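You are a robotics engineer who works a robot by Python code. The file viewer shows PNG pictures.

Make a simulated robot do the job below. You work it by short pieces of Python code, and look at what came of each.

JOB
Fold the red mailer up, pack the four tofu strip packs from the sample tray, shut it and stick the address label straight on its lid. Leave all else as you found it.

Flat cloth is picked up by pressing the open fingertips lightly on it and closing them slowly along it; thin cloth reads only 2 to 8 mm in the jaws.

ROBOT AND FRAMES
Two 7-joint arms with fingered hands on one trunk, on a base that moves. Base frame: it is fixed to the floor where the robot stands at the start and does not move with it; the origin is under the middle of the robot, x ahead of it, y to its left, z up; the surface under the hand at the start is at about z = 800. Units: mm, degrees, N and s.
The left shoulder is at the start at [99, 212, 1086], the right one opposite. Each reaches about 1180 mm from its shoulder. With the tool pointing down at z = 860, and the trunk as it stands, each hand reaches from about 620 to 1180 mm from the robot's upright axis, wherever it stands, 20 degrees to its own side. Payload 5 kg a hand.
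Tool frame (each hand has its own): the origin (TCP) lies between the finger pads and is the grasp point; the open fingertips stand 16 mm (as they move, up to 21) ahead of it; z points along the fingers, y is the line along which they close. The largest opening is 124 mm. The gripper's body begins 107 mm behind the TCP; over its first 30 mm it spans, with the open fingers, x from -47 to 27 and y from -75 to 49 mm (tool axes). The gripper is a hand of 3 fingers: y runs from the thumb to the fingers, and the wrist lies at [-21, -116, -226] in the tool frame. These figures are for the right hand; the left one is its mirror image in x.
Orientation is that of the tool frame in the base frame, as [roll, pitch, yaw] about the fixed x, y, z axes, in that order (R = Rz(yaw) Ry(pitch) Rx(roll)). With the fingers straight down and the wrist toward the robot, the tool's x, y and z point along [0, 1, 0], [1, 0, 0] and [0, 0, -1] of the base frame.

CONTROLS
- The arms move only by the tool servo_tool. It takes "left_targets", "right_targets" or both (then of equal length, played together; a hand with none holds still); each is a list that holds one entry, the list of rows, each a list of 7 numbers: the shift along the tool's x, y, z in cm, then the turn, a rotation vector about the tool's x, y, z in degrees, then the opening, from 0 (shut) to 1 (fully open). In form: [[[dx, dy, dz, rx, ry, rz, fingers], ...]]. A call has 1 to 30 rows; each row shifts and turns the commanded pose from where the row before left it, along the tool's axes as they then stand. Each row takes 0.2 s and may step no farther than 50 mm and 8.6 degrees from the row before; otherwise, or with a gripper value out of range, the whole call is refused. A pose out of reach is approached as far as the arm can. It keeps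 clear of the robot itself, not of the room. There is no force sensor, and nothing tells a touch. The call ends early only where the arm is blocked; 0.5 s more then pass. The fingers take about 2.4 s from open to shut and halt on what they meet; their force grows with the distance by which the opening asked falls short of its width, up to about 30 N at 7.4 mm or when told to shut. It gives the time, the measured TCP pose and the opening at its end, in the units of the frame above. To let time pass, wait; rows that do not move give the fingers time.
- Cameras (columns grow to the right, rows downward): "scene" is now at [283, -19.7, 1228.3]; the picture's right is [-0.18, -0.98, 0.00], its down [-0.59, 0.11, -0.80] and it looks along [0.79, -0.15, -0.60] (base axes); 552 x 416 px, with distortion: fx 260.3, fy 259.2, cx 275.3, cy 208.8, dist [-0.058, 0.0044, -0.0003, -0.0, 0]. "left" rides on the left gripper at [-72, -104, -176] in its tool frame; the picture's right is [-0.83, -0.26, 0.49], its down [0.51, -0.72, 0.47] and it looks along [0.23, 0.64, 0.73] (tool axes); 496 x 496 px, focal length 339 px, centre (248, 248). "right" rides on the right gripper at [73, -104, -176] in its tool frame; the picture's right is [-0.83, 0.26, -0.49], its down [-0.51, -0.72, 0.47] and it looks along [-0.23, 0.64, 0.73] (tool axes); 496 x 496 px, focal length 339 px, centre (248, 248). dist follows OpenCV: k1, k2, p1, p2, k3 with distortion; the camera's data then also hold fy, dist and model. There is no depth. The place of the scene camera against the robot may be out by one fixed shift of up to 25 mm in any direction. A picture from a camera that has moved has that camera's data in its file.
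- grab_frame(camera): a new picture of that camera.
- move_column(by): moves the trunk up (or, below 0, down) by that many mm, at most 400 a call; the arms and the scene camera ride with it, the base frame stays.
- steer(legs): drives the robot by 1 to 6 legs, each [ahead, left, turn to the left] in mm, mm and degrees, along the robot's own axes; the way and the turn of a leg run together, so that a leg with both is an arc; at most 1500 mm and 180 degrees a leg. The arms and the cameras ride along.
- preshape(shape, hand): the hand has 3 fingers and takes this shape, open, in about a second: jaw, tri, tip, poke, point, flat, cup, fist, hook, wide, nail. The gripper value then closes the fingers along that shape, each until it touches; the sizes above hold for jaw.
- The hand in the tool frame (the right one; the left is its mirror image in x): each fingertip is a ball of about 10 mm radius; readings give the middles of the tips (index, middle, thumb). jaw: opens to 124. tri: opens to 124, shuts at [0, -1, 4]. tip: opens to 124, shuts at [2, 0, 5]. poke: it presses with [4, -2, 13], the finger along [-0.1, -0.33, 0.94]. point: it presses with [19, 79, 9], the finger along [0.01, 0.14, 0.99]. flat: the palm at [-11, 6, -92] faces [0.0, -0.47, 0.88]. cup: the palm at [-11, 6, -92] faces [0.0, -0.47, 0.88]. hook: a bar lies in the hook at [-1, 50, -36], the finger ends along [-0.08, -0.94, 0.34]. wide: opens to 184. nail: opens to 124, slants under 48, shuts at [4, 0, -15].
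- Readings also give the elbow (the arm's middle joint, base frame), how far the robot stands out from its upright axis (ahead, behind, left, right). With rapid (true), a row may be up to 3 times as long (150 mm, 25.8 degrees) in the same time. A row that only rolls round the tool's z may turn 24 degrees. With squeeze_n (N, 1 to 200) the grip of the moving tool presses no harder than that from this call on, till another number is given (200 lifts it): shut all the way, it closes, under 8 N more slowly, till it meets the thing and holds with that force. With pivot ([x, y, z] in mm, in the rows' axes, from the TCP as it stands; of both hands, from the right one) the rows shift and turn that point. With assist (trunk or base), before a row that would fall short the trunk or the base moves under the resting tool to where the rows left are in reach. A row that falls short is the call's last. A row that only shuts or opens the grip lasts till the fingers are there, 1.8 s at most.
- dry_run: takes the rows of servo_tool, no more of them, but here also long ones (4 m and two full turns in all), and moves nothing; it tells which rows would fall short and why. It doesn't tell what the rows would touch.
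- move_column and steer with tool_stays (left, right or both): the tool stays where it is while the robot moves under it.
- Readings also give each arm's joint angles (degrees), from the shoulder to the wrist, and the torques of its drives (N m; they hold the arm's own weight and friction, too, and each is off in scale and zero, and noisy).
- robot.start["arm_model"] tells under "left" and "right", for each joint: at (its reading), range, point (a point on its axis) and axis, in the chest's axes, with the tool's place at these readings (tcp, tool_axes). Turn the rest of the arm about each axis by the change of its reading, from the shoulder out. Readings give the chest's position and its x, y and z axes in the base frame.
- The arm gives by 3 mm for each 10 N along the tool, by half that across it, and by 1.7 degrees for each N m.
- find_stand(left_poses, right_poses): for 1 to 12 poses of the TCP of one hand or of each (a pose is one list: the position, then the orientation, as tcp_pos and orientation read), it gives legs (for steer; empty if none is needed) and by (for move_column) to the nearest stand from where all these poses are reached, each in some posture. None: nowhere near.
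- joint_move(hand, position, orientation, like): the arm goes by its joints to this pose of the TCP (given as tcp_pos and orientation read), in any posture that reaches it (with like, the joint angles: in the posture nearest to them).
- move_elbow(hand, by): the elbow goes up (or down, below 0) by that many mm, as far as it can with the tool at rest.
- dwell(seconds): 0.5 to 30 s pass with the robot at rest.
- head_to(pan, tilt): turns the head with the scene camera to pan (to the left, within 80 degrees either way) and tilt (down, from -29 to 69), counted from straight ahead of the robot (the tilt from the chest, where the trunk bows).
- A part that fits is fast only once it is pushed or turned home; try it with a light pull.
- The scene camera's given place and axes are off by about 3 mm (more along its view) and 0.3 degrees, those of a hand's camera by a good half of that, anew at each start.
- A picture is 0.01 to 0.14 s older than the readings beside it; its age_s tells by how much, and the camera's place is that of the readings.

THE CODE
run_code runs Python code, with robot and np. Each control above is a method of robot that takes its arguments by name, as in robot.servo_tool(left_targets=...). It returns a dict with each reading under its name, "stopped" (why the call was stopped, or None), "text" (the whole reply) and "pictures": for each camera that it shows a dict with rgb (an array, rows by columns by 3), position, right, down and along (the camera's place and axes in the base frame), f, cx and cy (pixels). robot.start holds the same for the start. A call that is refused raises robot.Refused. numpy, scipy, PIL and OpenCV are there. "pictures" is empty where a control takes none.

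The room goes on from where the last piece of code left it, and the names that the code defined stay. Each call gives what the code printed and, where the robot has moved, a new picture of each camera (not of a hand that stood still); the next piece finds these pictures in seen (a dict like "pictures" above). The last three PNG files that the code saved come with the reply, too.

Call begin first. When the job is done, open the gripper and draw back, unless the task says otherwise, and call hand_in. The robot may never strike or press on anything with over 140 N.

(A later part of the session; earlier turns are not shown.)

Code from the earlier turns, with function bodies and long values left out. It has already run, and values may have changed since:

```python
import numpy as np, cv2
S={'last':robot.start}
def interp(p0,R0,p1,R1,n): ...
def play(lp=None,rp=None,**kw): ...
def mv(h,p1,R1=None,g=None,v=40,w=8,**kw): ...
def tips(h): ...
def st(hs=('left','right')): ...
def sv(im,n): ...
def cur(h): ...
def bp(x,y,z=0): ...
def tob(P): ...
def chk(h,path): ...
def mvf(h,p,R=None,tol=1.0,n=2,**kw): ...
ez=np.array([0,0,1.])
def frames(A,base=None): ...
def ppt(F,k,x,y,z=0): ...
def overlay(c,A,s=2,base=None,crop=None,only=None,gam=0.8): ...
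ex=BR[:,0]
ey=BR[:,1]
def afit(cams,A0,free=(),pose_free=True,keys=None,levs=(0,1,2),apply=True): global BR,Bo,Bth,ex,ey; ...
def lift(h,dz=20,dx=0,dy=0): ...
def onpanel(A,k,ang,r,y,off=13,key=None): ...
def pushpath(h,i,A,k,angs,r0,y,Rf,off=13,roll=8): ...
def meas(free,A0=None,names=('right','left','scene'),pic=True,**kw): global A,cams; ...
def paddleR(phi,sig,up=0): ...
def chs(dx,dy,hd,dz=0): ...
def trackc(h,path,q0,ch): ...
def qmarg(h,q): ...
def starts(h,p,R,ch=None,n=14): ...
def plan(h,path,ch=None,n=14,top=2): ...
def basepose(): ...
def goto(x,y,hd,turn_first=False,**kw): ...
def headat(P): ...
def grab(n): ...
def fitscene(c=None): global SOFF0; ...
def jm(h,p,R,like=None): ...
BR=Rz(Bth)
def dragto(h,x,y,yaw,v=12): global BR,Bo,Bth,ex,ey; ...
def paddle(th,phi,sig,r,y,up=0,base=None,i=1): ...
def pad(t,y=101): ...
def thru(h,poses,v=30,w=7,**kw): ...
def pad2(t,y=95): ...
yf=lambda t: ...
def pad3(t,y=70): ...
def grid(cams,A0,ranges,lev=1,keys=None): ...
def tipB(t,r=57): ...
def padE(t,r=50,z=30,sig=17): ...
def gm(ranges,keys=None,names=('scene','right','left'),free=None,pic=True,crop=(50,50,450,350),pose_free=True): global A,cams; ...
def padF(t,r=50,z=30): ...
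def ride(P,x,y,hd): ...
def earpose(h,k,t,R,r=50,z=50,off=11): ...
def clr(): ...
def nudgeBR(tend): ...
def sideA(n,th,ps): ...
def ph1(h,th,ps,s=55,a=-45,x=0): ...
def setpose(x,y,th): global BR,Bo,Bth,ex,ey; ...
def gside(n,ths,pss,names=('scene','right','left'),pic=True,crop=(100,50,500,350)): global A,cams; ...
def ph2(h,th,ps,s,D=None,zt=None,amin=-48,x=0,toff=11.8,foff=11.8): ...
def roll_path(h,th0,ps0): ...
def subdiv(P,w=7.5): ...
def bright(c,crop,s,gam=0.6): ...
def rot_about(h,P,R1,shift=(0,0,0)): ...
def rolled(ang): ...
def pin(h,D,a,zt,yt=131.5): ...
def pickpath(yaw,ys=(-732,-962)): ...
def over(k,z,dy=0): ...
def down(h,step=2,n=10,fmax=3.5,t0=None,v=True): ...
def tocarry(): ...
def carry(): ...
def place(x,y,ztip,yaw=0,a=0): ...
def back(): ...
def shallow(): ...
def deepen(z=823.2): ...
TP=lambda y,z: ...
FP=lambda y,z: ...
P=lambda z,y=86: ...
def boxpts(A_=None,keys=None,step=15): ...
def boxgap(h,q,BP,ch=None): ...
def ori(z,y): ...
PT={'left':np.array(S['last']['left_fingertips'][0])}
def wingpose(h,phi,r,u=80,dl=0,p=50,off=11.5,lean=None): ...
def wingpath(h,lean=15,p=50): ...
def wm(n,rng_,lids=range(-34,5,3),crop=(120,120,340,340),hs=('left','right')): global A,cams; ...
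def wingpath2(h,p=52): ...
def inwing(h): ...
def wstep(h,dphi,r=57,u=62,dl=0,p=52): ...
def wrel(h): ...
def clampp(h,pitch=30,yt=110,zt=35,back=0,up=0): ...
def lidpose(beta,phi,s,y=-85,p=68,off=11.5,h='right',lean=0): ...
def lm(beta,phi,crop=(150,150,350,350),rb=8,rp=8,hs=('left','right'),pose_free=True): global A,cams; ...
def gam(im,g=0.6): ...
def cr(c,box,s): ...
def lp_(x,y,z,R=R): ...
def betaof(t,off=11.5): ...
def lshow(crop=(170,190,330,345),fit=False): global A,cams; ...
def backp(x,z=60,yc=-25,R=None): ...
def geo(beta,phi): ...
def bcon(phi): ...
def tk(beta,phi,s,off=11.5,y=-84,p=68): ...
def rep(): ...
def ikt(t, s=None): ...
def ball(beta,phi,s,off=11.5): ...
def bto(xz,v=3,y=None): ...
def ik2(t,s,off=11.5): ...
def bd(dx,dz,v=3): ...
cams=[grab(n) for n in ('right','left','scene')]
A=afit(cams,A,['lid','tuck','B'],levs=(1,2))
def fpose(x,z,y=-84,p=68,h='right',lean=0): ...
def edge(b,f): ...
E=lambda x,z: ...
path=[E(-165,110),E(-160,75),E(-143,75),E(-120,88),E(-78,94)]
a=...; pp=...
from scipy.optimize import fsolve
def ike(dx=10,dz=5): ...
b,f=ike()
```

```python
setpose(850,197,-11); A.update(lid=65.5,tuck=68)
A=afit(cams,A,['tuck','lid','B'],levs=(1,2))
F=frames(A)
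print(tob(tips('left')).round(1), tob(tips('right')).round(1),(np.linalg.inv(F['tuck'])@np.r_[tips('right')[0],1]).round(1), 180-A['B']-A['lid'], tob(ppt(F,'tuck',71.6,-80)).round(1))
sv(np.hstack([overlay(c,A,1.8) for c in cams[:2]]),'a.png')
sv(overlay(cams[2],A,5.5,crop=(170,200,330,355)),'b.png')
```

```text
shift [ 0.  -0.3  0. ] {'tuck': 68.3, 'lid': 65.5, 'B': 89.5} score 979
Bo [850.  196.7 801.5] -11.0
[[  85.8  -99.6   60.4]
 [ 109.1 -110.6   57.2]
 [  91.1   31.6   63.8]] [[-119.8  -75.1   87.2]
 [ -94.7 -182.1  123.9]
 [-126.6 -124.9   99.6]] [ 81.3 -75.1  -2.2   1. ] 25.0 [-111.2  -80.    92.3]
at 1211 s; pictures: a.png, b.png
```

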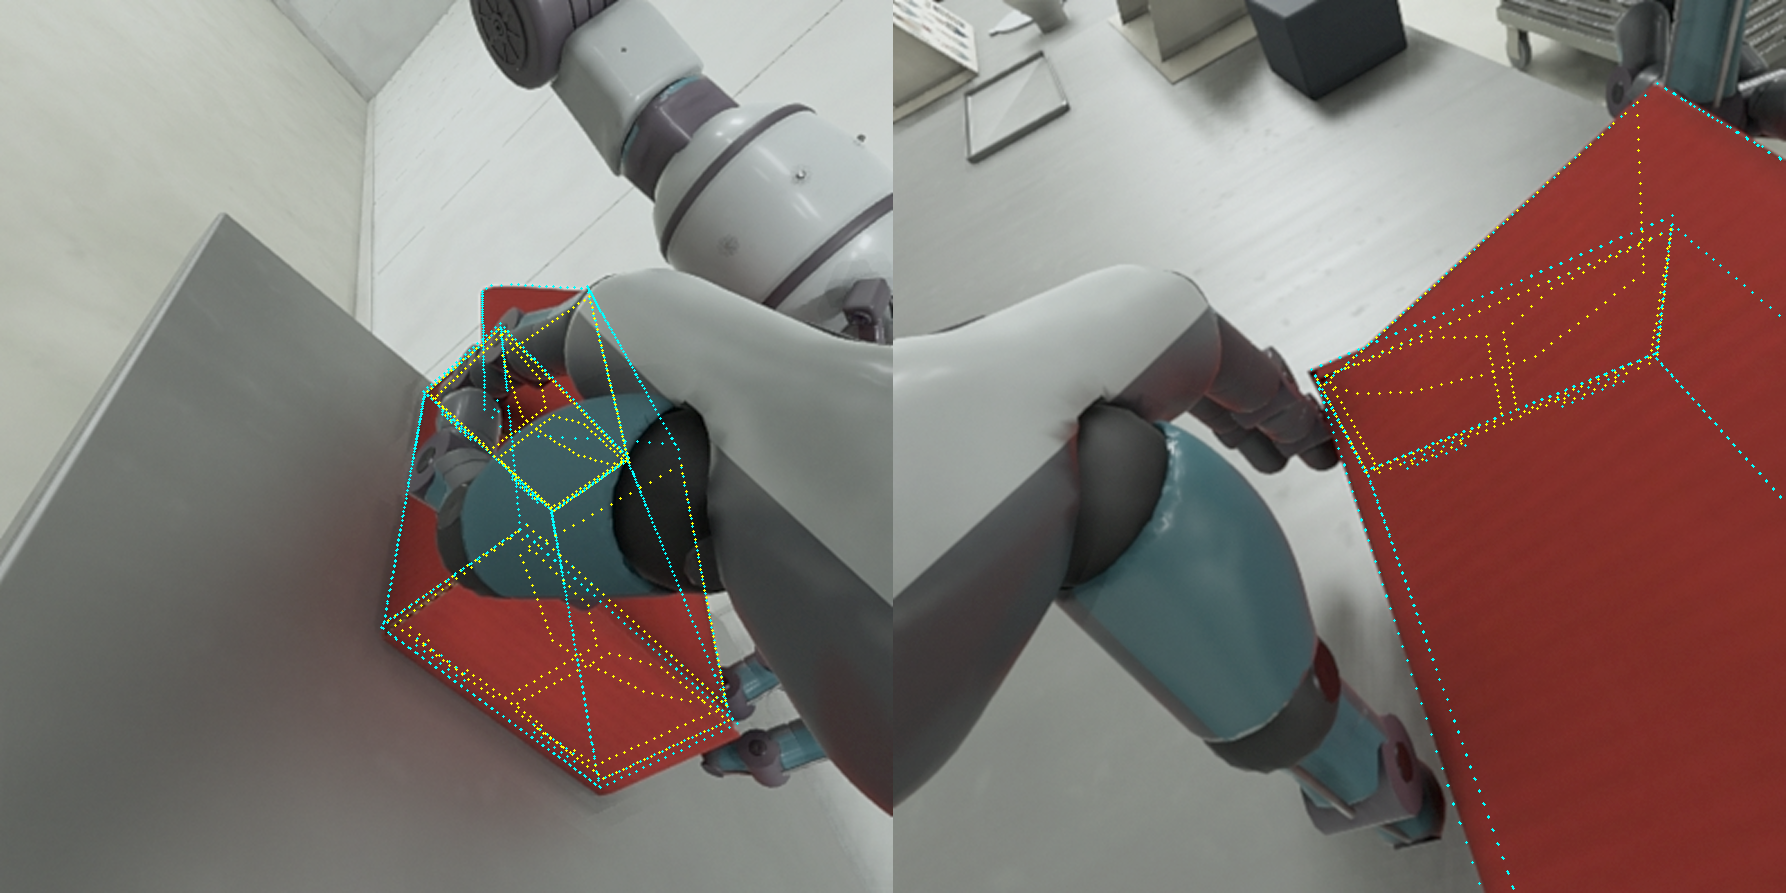

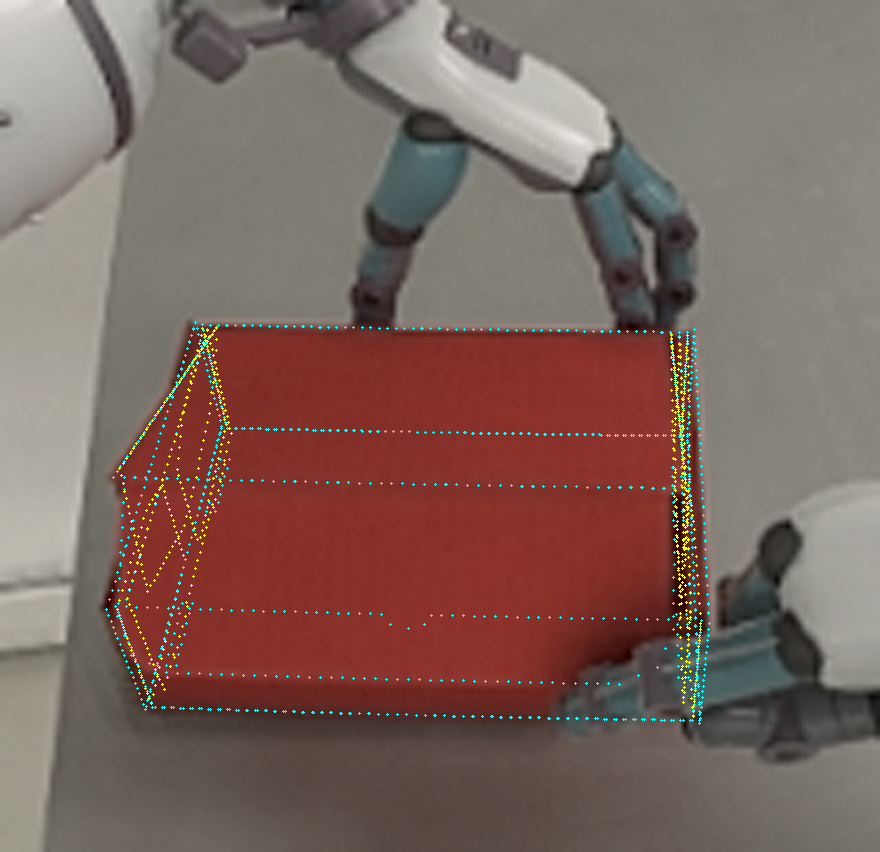

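```python
def bmove(dx,dy,dz,v=3,left=None):
    p,R=cur('right'); q=p+BR@np.array([dx,dy,dz],float); n=max(1,int(np.ceil(np.linalg.norm(q-p)/v)))
    rp=interp(p,R,q,R,n); lp=None
    if left is not None:
        a,Ra=cur('left'); lp=interp(a,Ra,a+BR@np.array(left,float),Ra,n)
    play(lp=lp,rp=rp); rep()
bmove(20,3,3,left=(0,-4,0))
b,f=ike(8.6,5); print(b,f)
A['lid']=180-A['B']-b; A['tuck']=f
lshow(crop=(170,200,330,355))
```

```text
R [[-100.1, -73.7, 89.1], [-107.9, -122.8, 103.3]] [-2.1  2.6 -4.5] L [[84.1, -114.1, 62.8], [91.3, 26.6, 60.7]] [ 3.8  0.6 -2. ]
30.5 87.4
at 1216 s; pictures: scene, right, left, a.png, b.png, c.png
```

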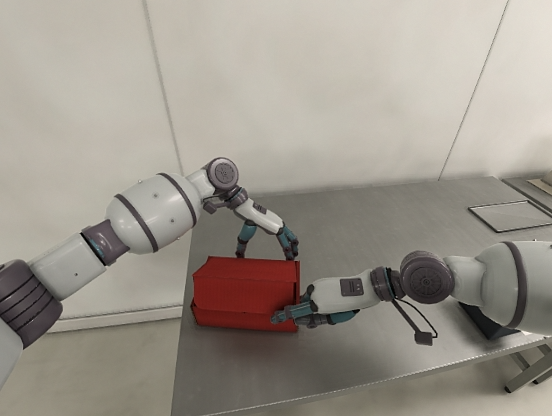

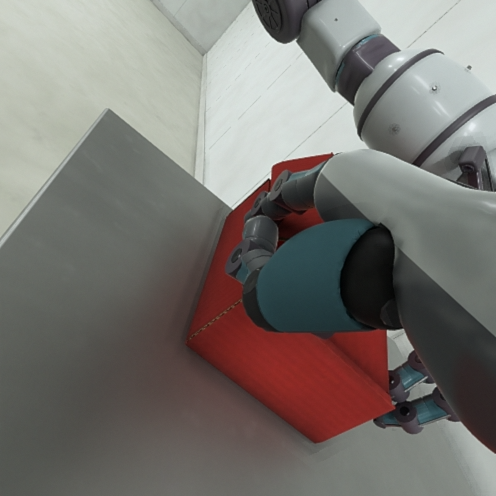

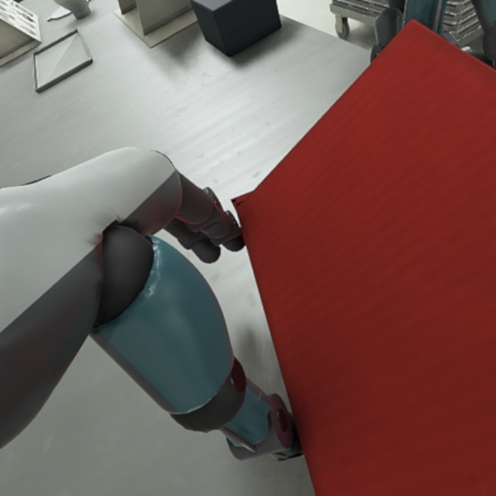

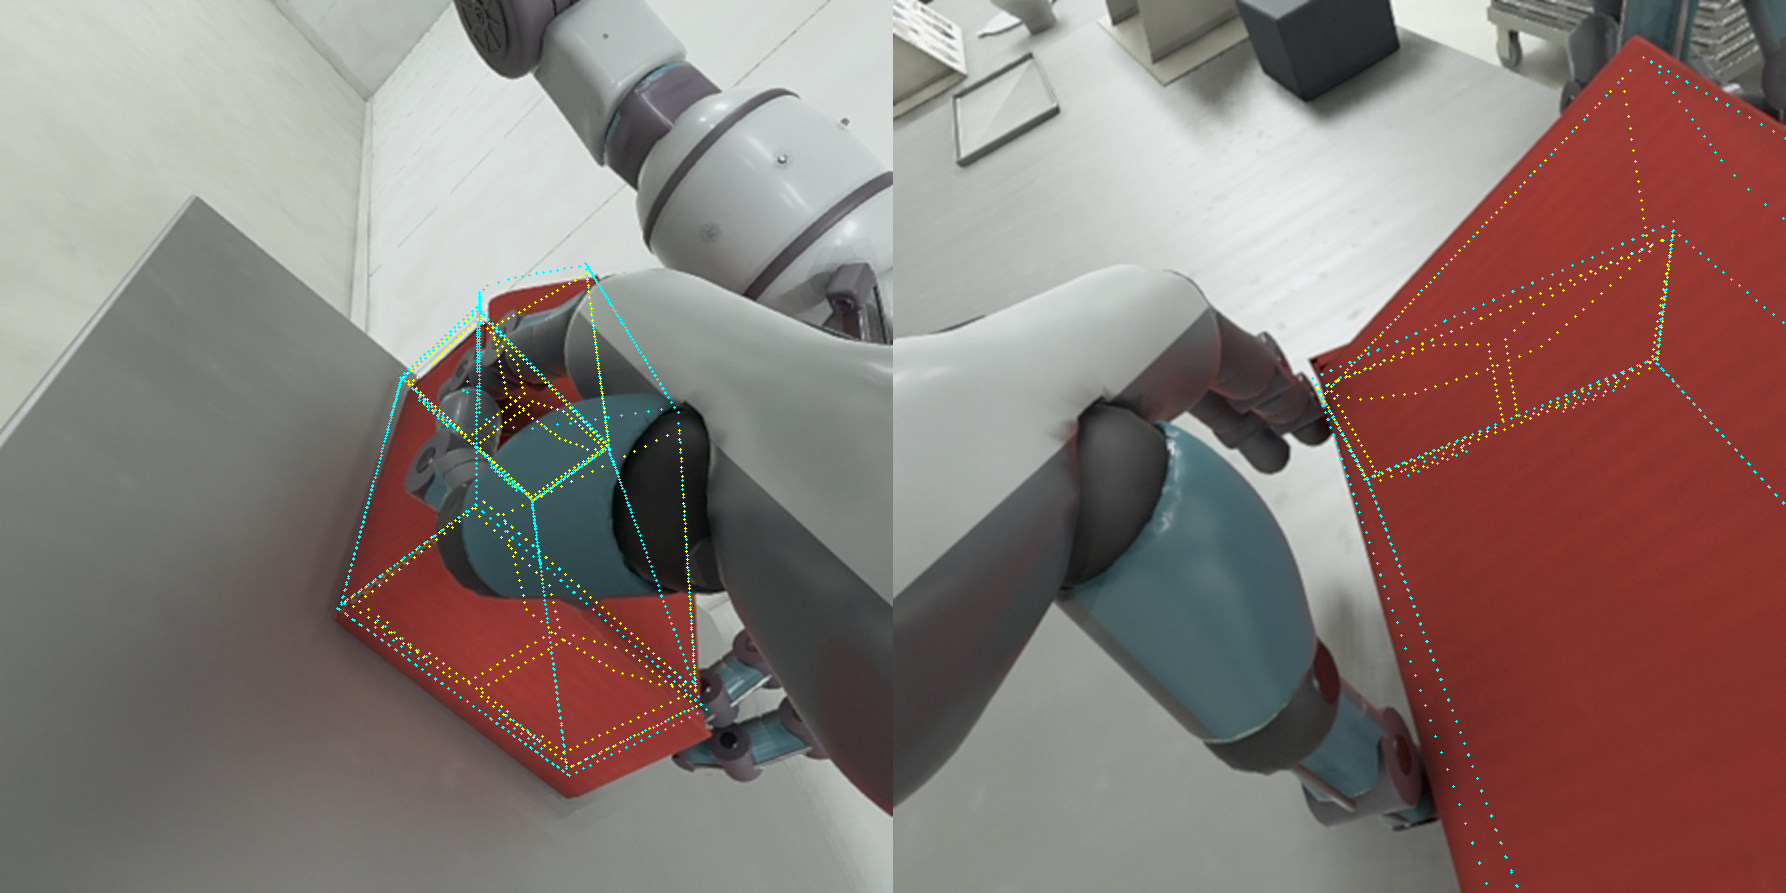

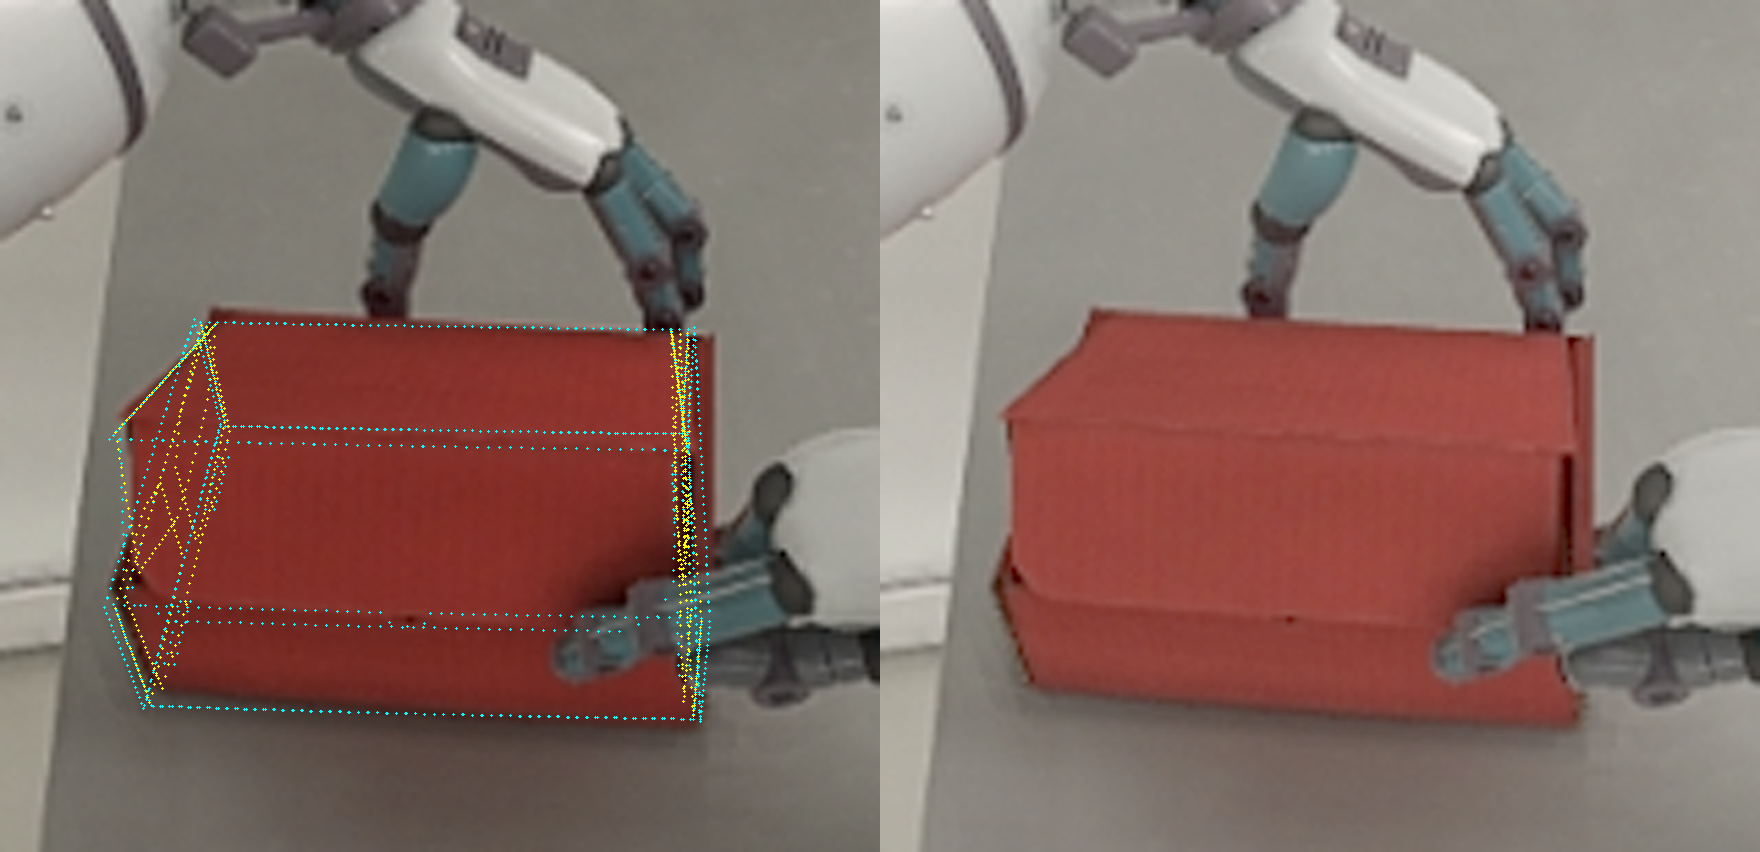

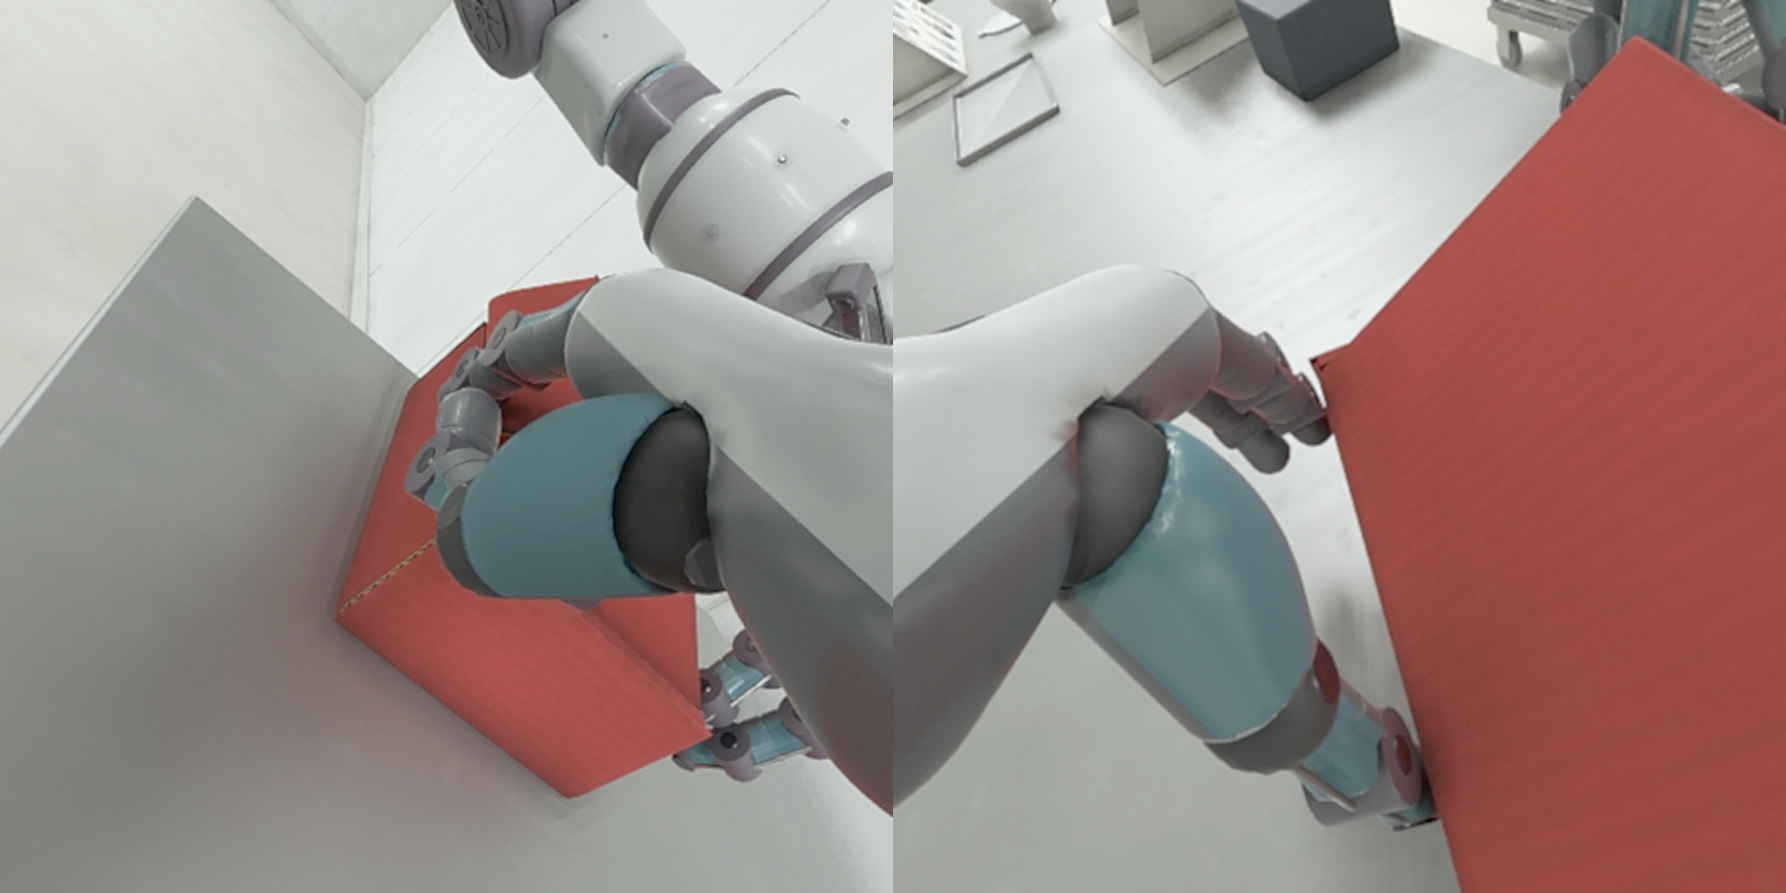

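```python
def refit(free=('tuck','lid'),crop=(170,200,330,355),levs=(1,2)):
    global A,F
    A=afit(cams,A,list(free),levs=levs)
    F=frames(A)
    print('L',tob(tips('left'))[[0,2]].round(1).tolist(),'R',tob(tips('right'))[[0,2]].round(1).tolist(),'in tuck',(np.linalg.inv(F['tuck'])@np.r_[tips('right')[0],1])[:3].round(1),'beta',round(180-A['B']-A['lid'],1),'edge',tob(ppt(F,'tuck',71.6,-80)).round(1))
    sv(np.hstack([overlay(c,A,1.8) for c in cams[:2]]),'a.png')
    sv(np.hstack([overlay(cams[2],A,5.5,crop=crop),cr(cams[2],crop,5.5)]),'b.png')
setpose(851.5,191,-13.7); A.update(lid=59.5,tuck=86)
refit()
```

```text
shift [ 0.  -2.7 -0.3] {'tuck': 86.3, 'lid': 58.5} score 1060
Bo [851.5 188.3 801.5] -14.0
L [[86.4, -101.8, 62.8], [86.3, 39.1, 60.7]] R [[-99.6, -71.0, 89.1], [-104.8, -120.4, 103.3]] in tuck [ 84.3 -71.   -0.1] beta 32.0 edge [-92.2 -80.   99.4]
at 1216 s; pictures: a.png, b.png
```

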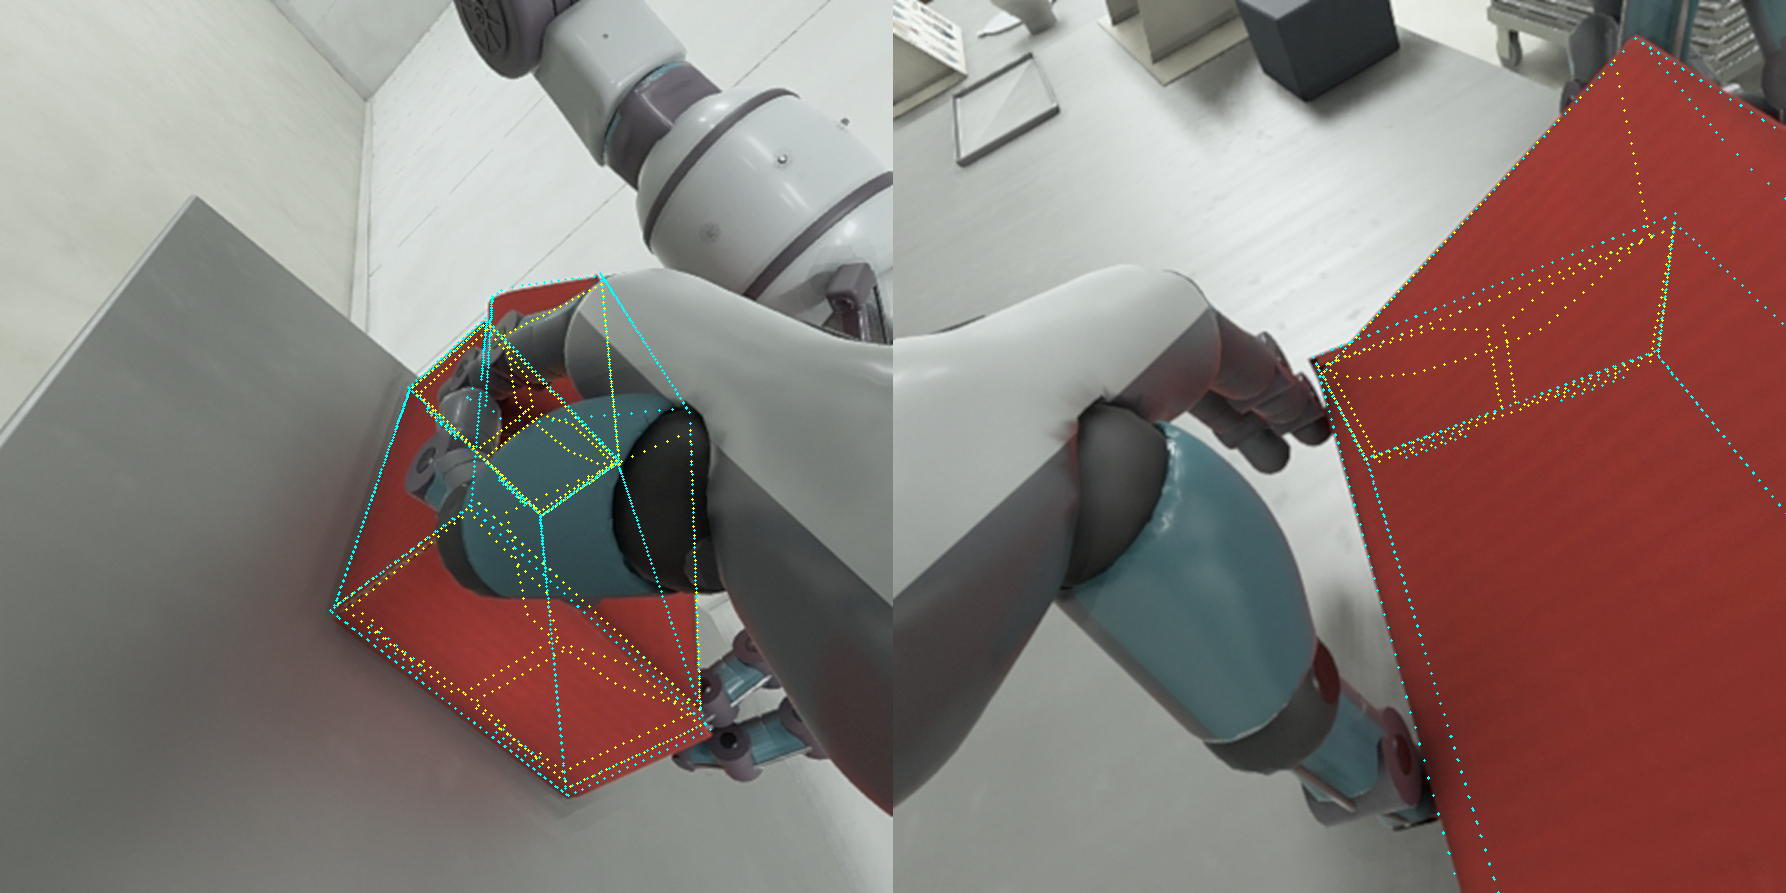

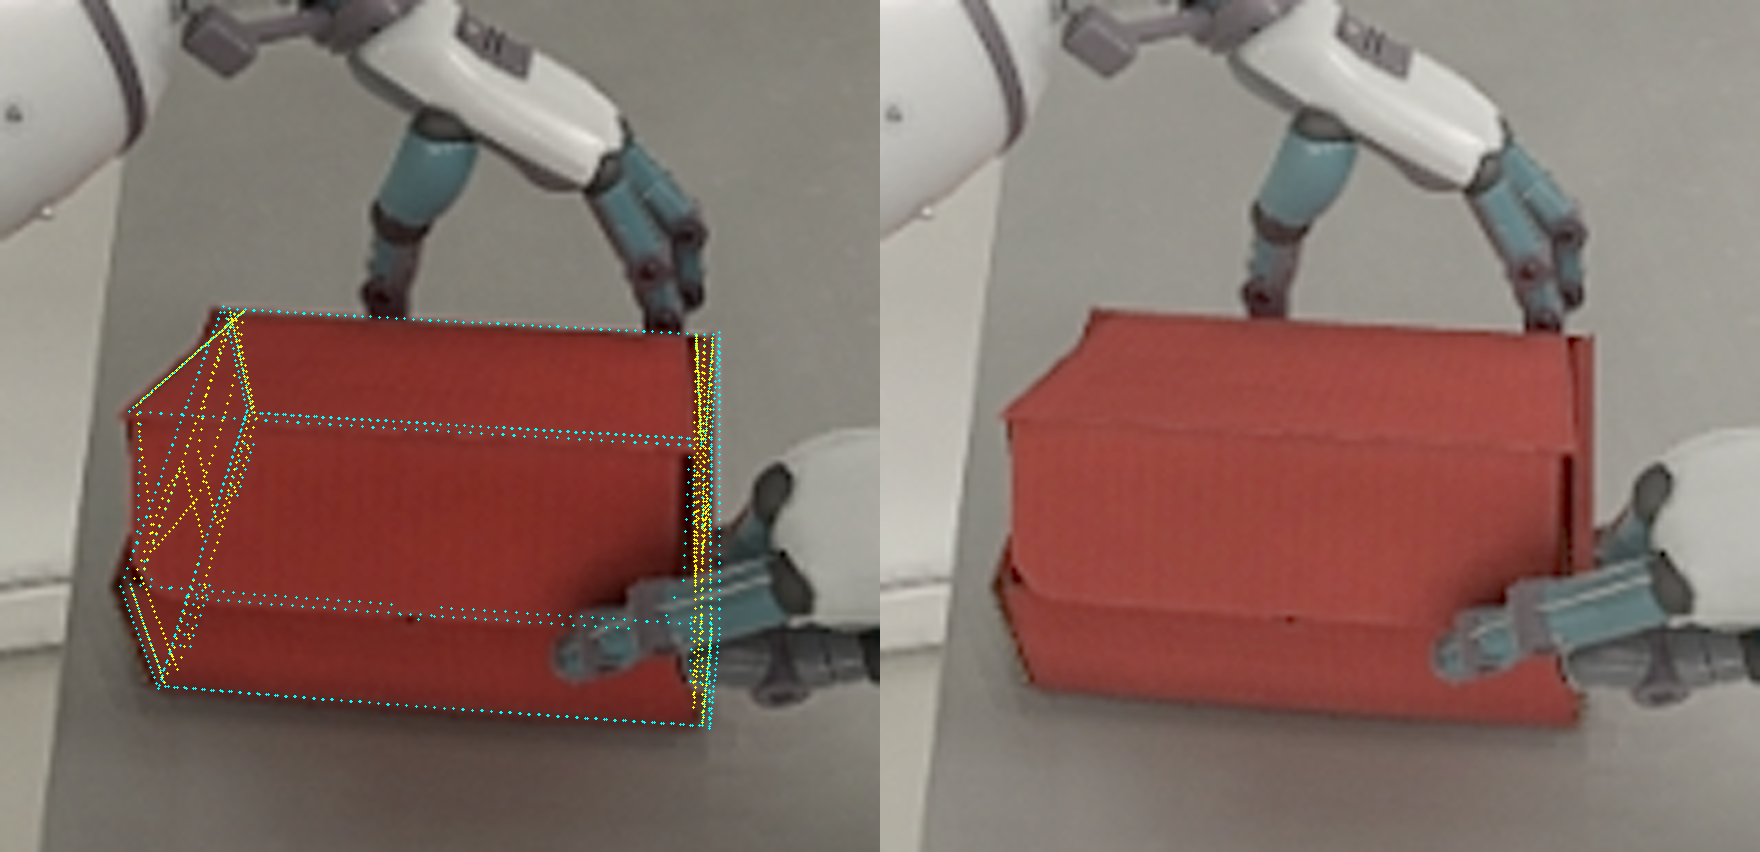

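```python
setpose(851.3,189.8,-13.9)
bmove(23,1,2)
b,f=ike(7.5,11); print(b,f)
A['lid']=180-A['B']-b; A['tuck']=f
cams=[grab(n) for n in ('right','left','scene')]
refit(crop=(170,190,330,345))
sv(np.hstack([cr(c,(0,0,496,496),1.8) for c in cams[:2]]),'c.png')
```

```text
R [[-74.8, -69.1, 92.7], [-79.9, -120.2, 105.9]] [-1.8  5.6 -4.9] L [[86.2, -90.3, 59.2], [84.9, 37.0, 63.3]] [ 3.7 -0.2 -2.3]
38.0 106.7
shift [-0.6  1.   0.5] {'tuck': 106.0, 'lid': 53.9} score 1234
Bo [850.6 190.8 801.5] -13.4
L [[86.2, -92.0, 59.2], [86.1, 35.3, 63.3]] R [[-74.6, -69.2, 92.7], [-80.2, -120.3, 105.9]] in tuck [ 80.9 -69.2  -2.7] beta 36.6 edge [-68.8 -80.  100.4]
at 1220 s; pictures: scene, right, a.png, b.png, c.png
```

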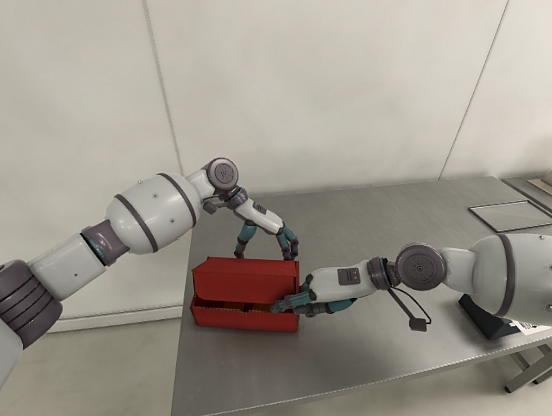

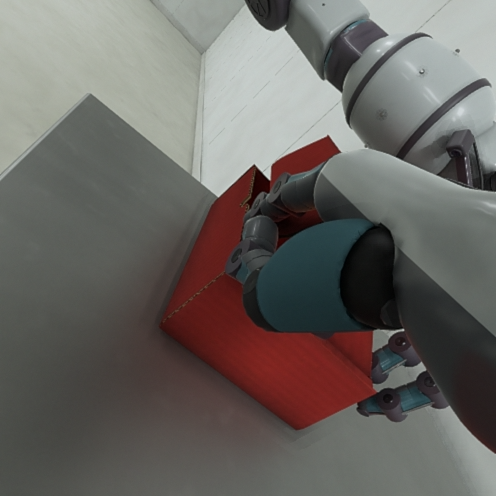

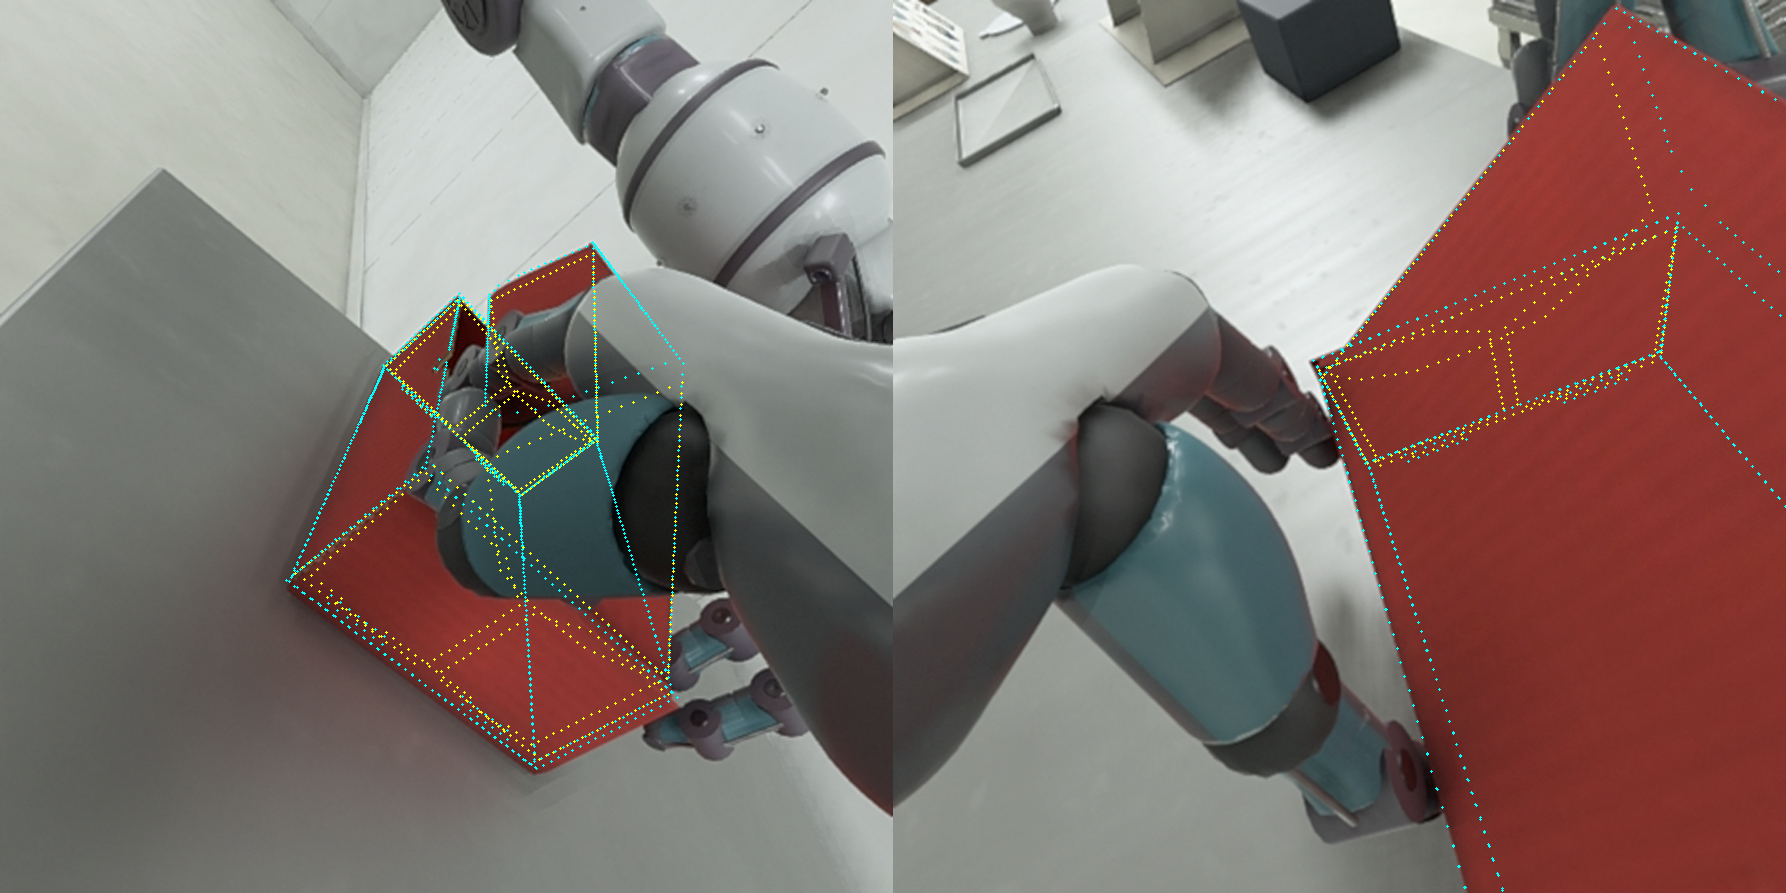

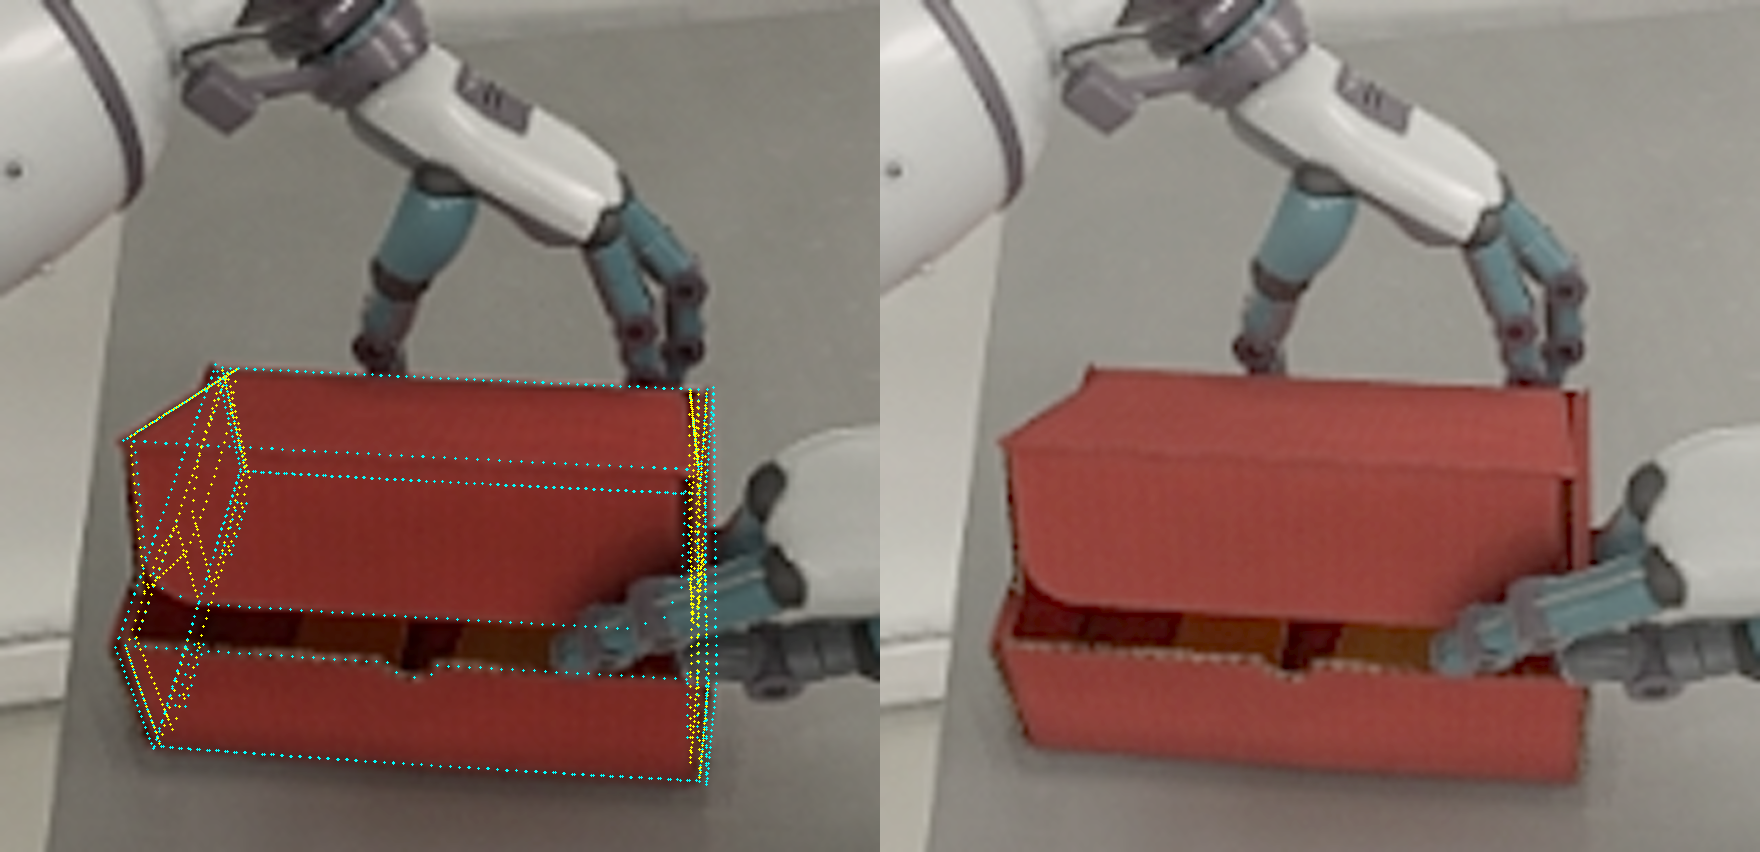

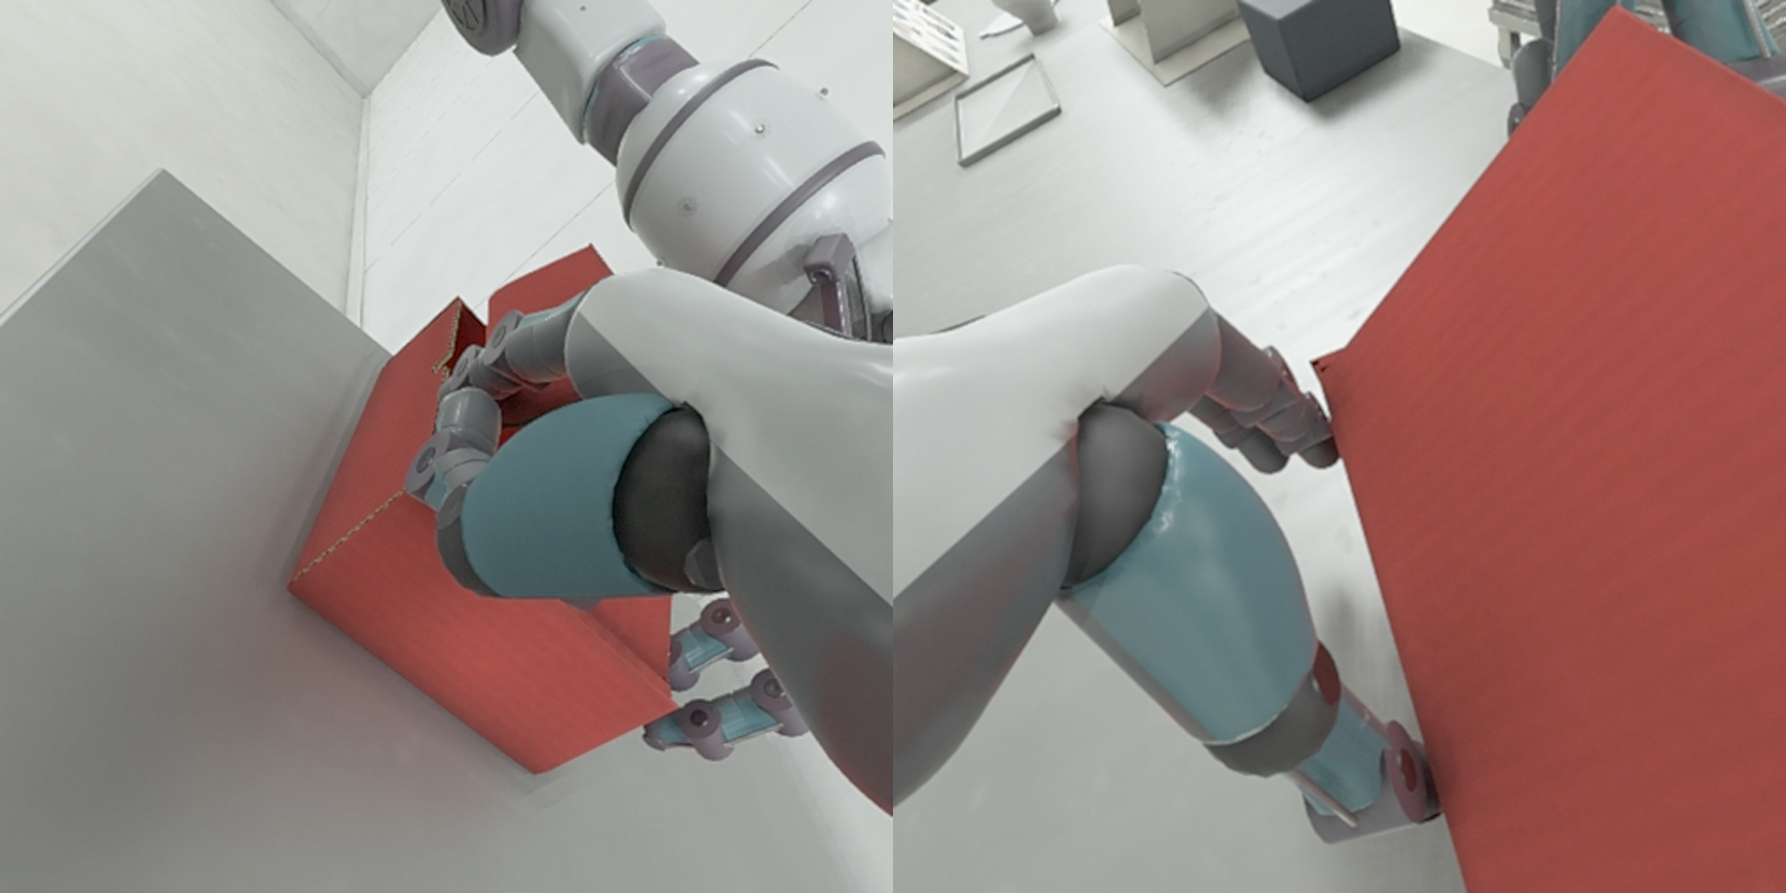

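```python
E=lambda x,z,y=-71,lean=-12: fpose(x,z,y,68,lean=lean)
thru('right',[E(-86,98),E(-97,106),E(-106,114),E(-117,120),E(-140,122)],v=5); rep()
cams=[grab(n) for n in ('right','left','scene')]
A=grid(cams,A,{'lid':list(np.arange(50,80,2.)),'tuck':list(np.arange(60,100,4.))},keys=['lid','tuck','wL','wR'])
refit(crop=(170,190,330,345))
sv(np.hstack([cr(c,(0,0,496,496),1.8) for c in cams[:2]]),'c.png')
```

```text
R [[-139.0, -70.0, 122.1], [-147.0, -119.3, 136.3]] [-0.7 -4.9  3.7] L [[85.3, -102.7, 59.5], [85.5, 35.0, 62.4]] [ 0.  -0.8 -1.8]
[(324, (np.float64(62.0), np.float64(68.0))), (321, (np.float64(62.0), np.float64(72.0))), (320, (np.float64(62.0), np.float64(64.0))), (319, (np.float64(62.0), np.float64(60.0)))]
shift [-2.  -0.3  0.4] {'tuck': 71.8, 'lid': 61.3} score 1071
Bo [848.6 190.5 801.5] -13.0
L [[86.4, -102.6, 59.5], [87.6, 35.1, 62.4]] R [[-137.6, -68.3, 122.1], [-146.0, -117.5, 136.3]] in tuck [ 81.1 -68.3 -35.1] beta 29.2 edge [-106.8  -80.   102.7]
at 1227 s; pictures: scene, right, left, a.png, b.png, c.png
```

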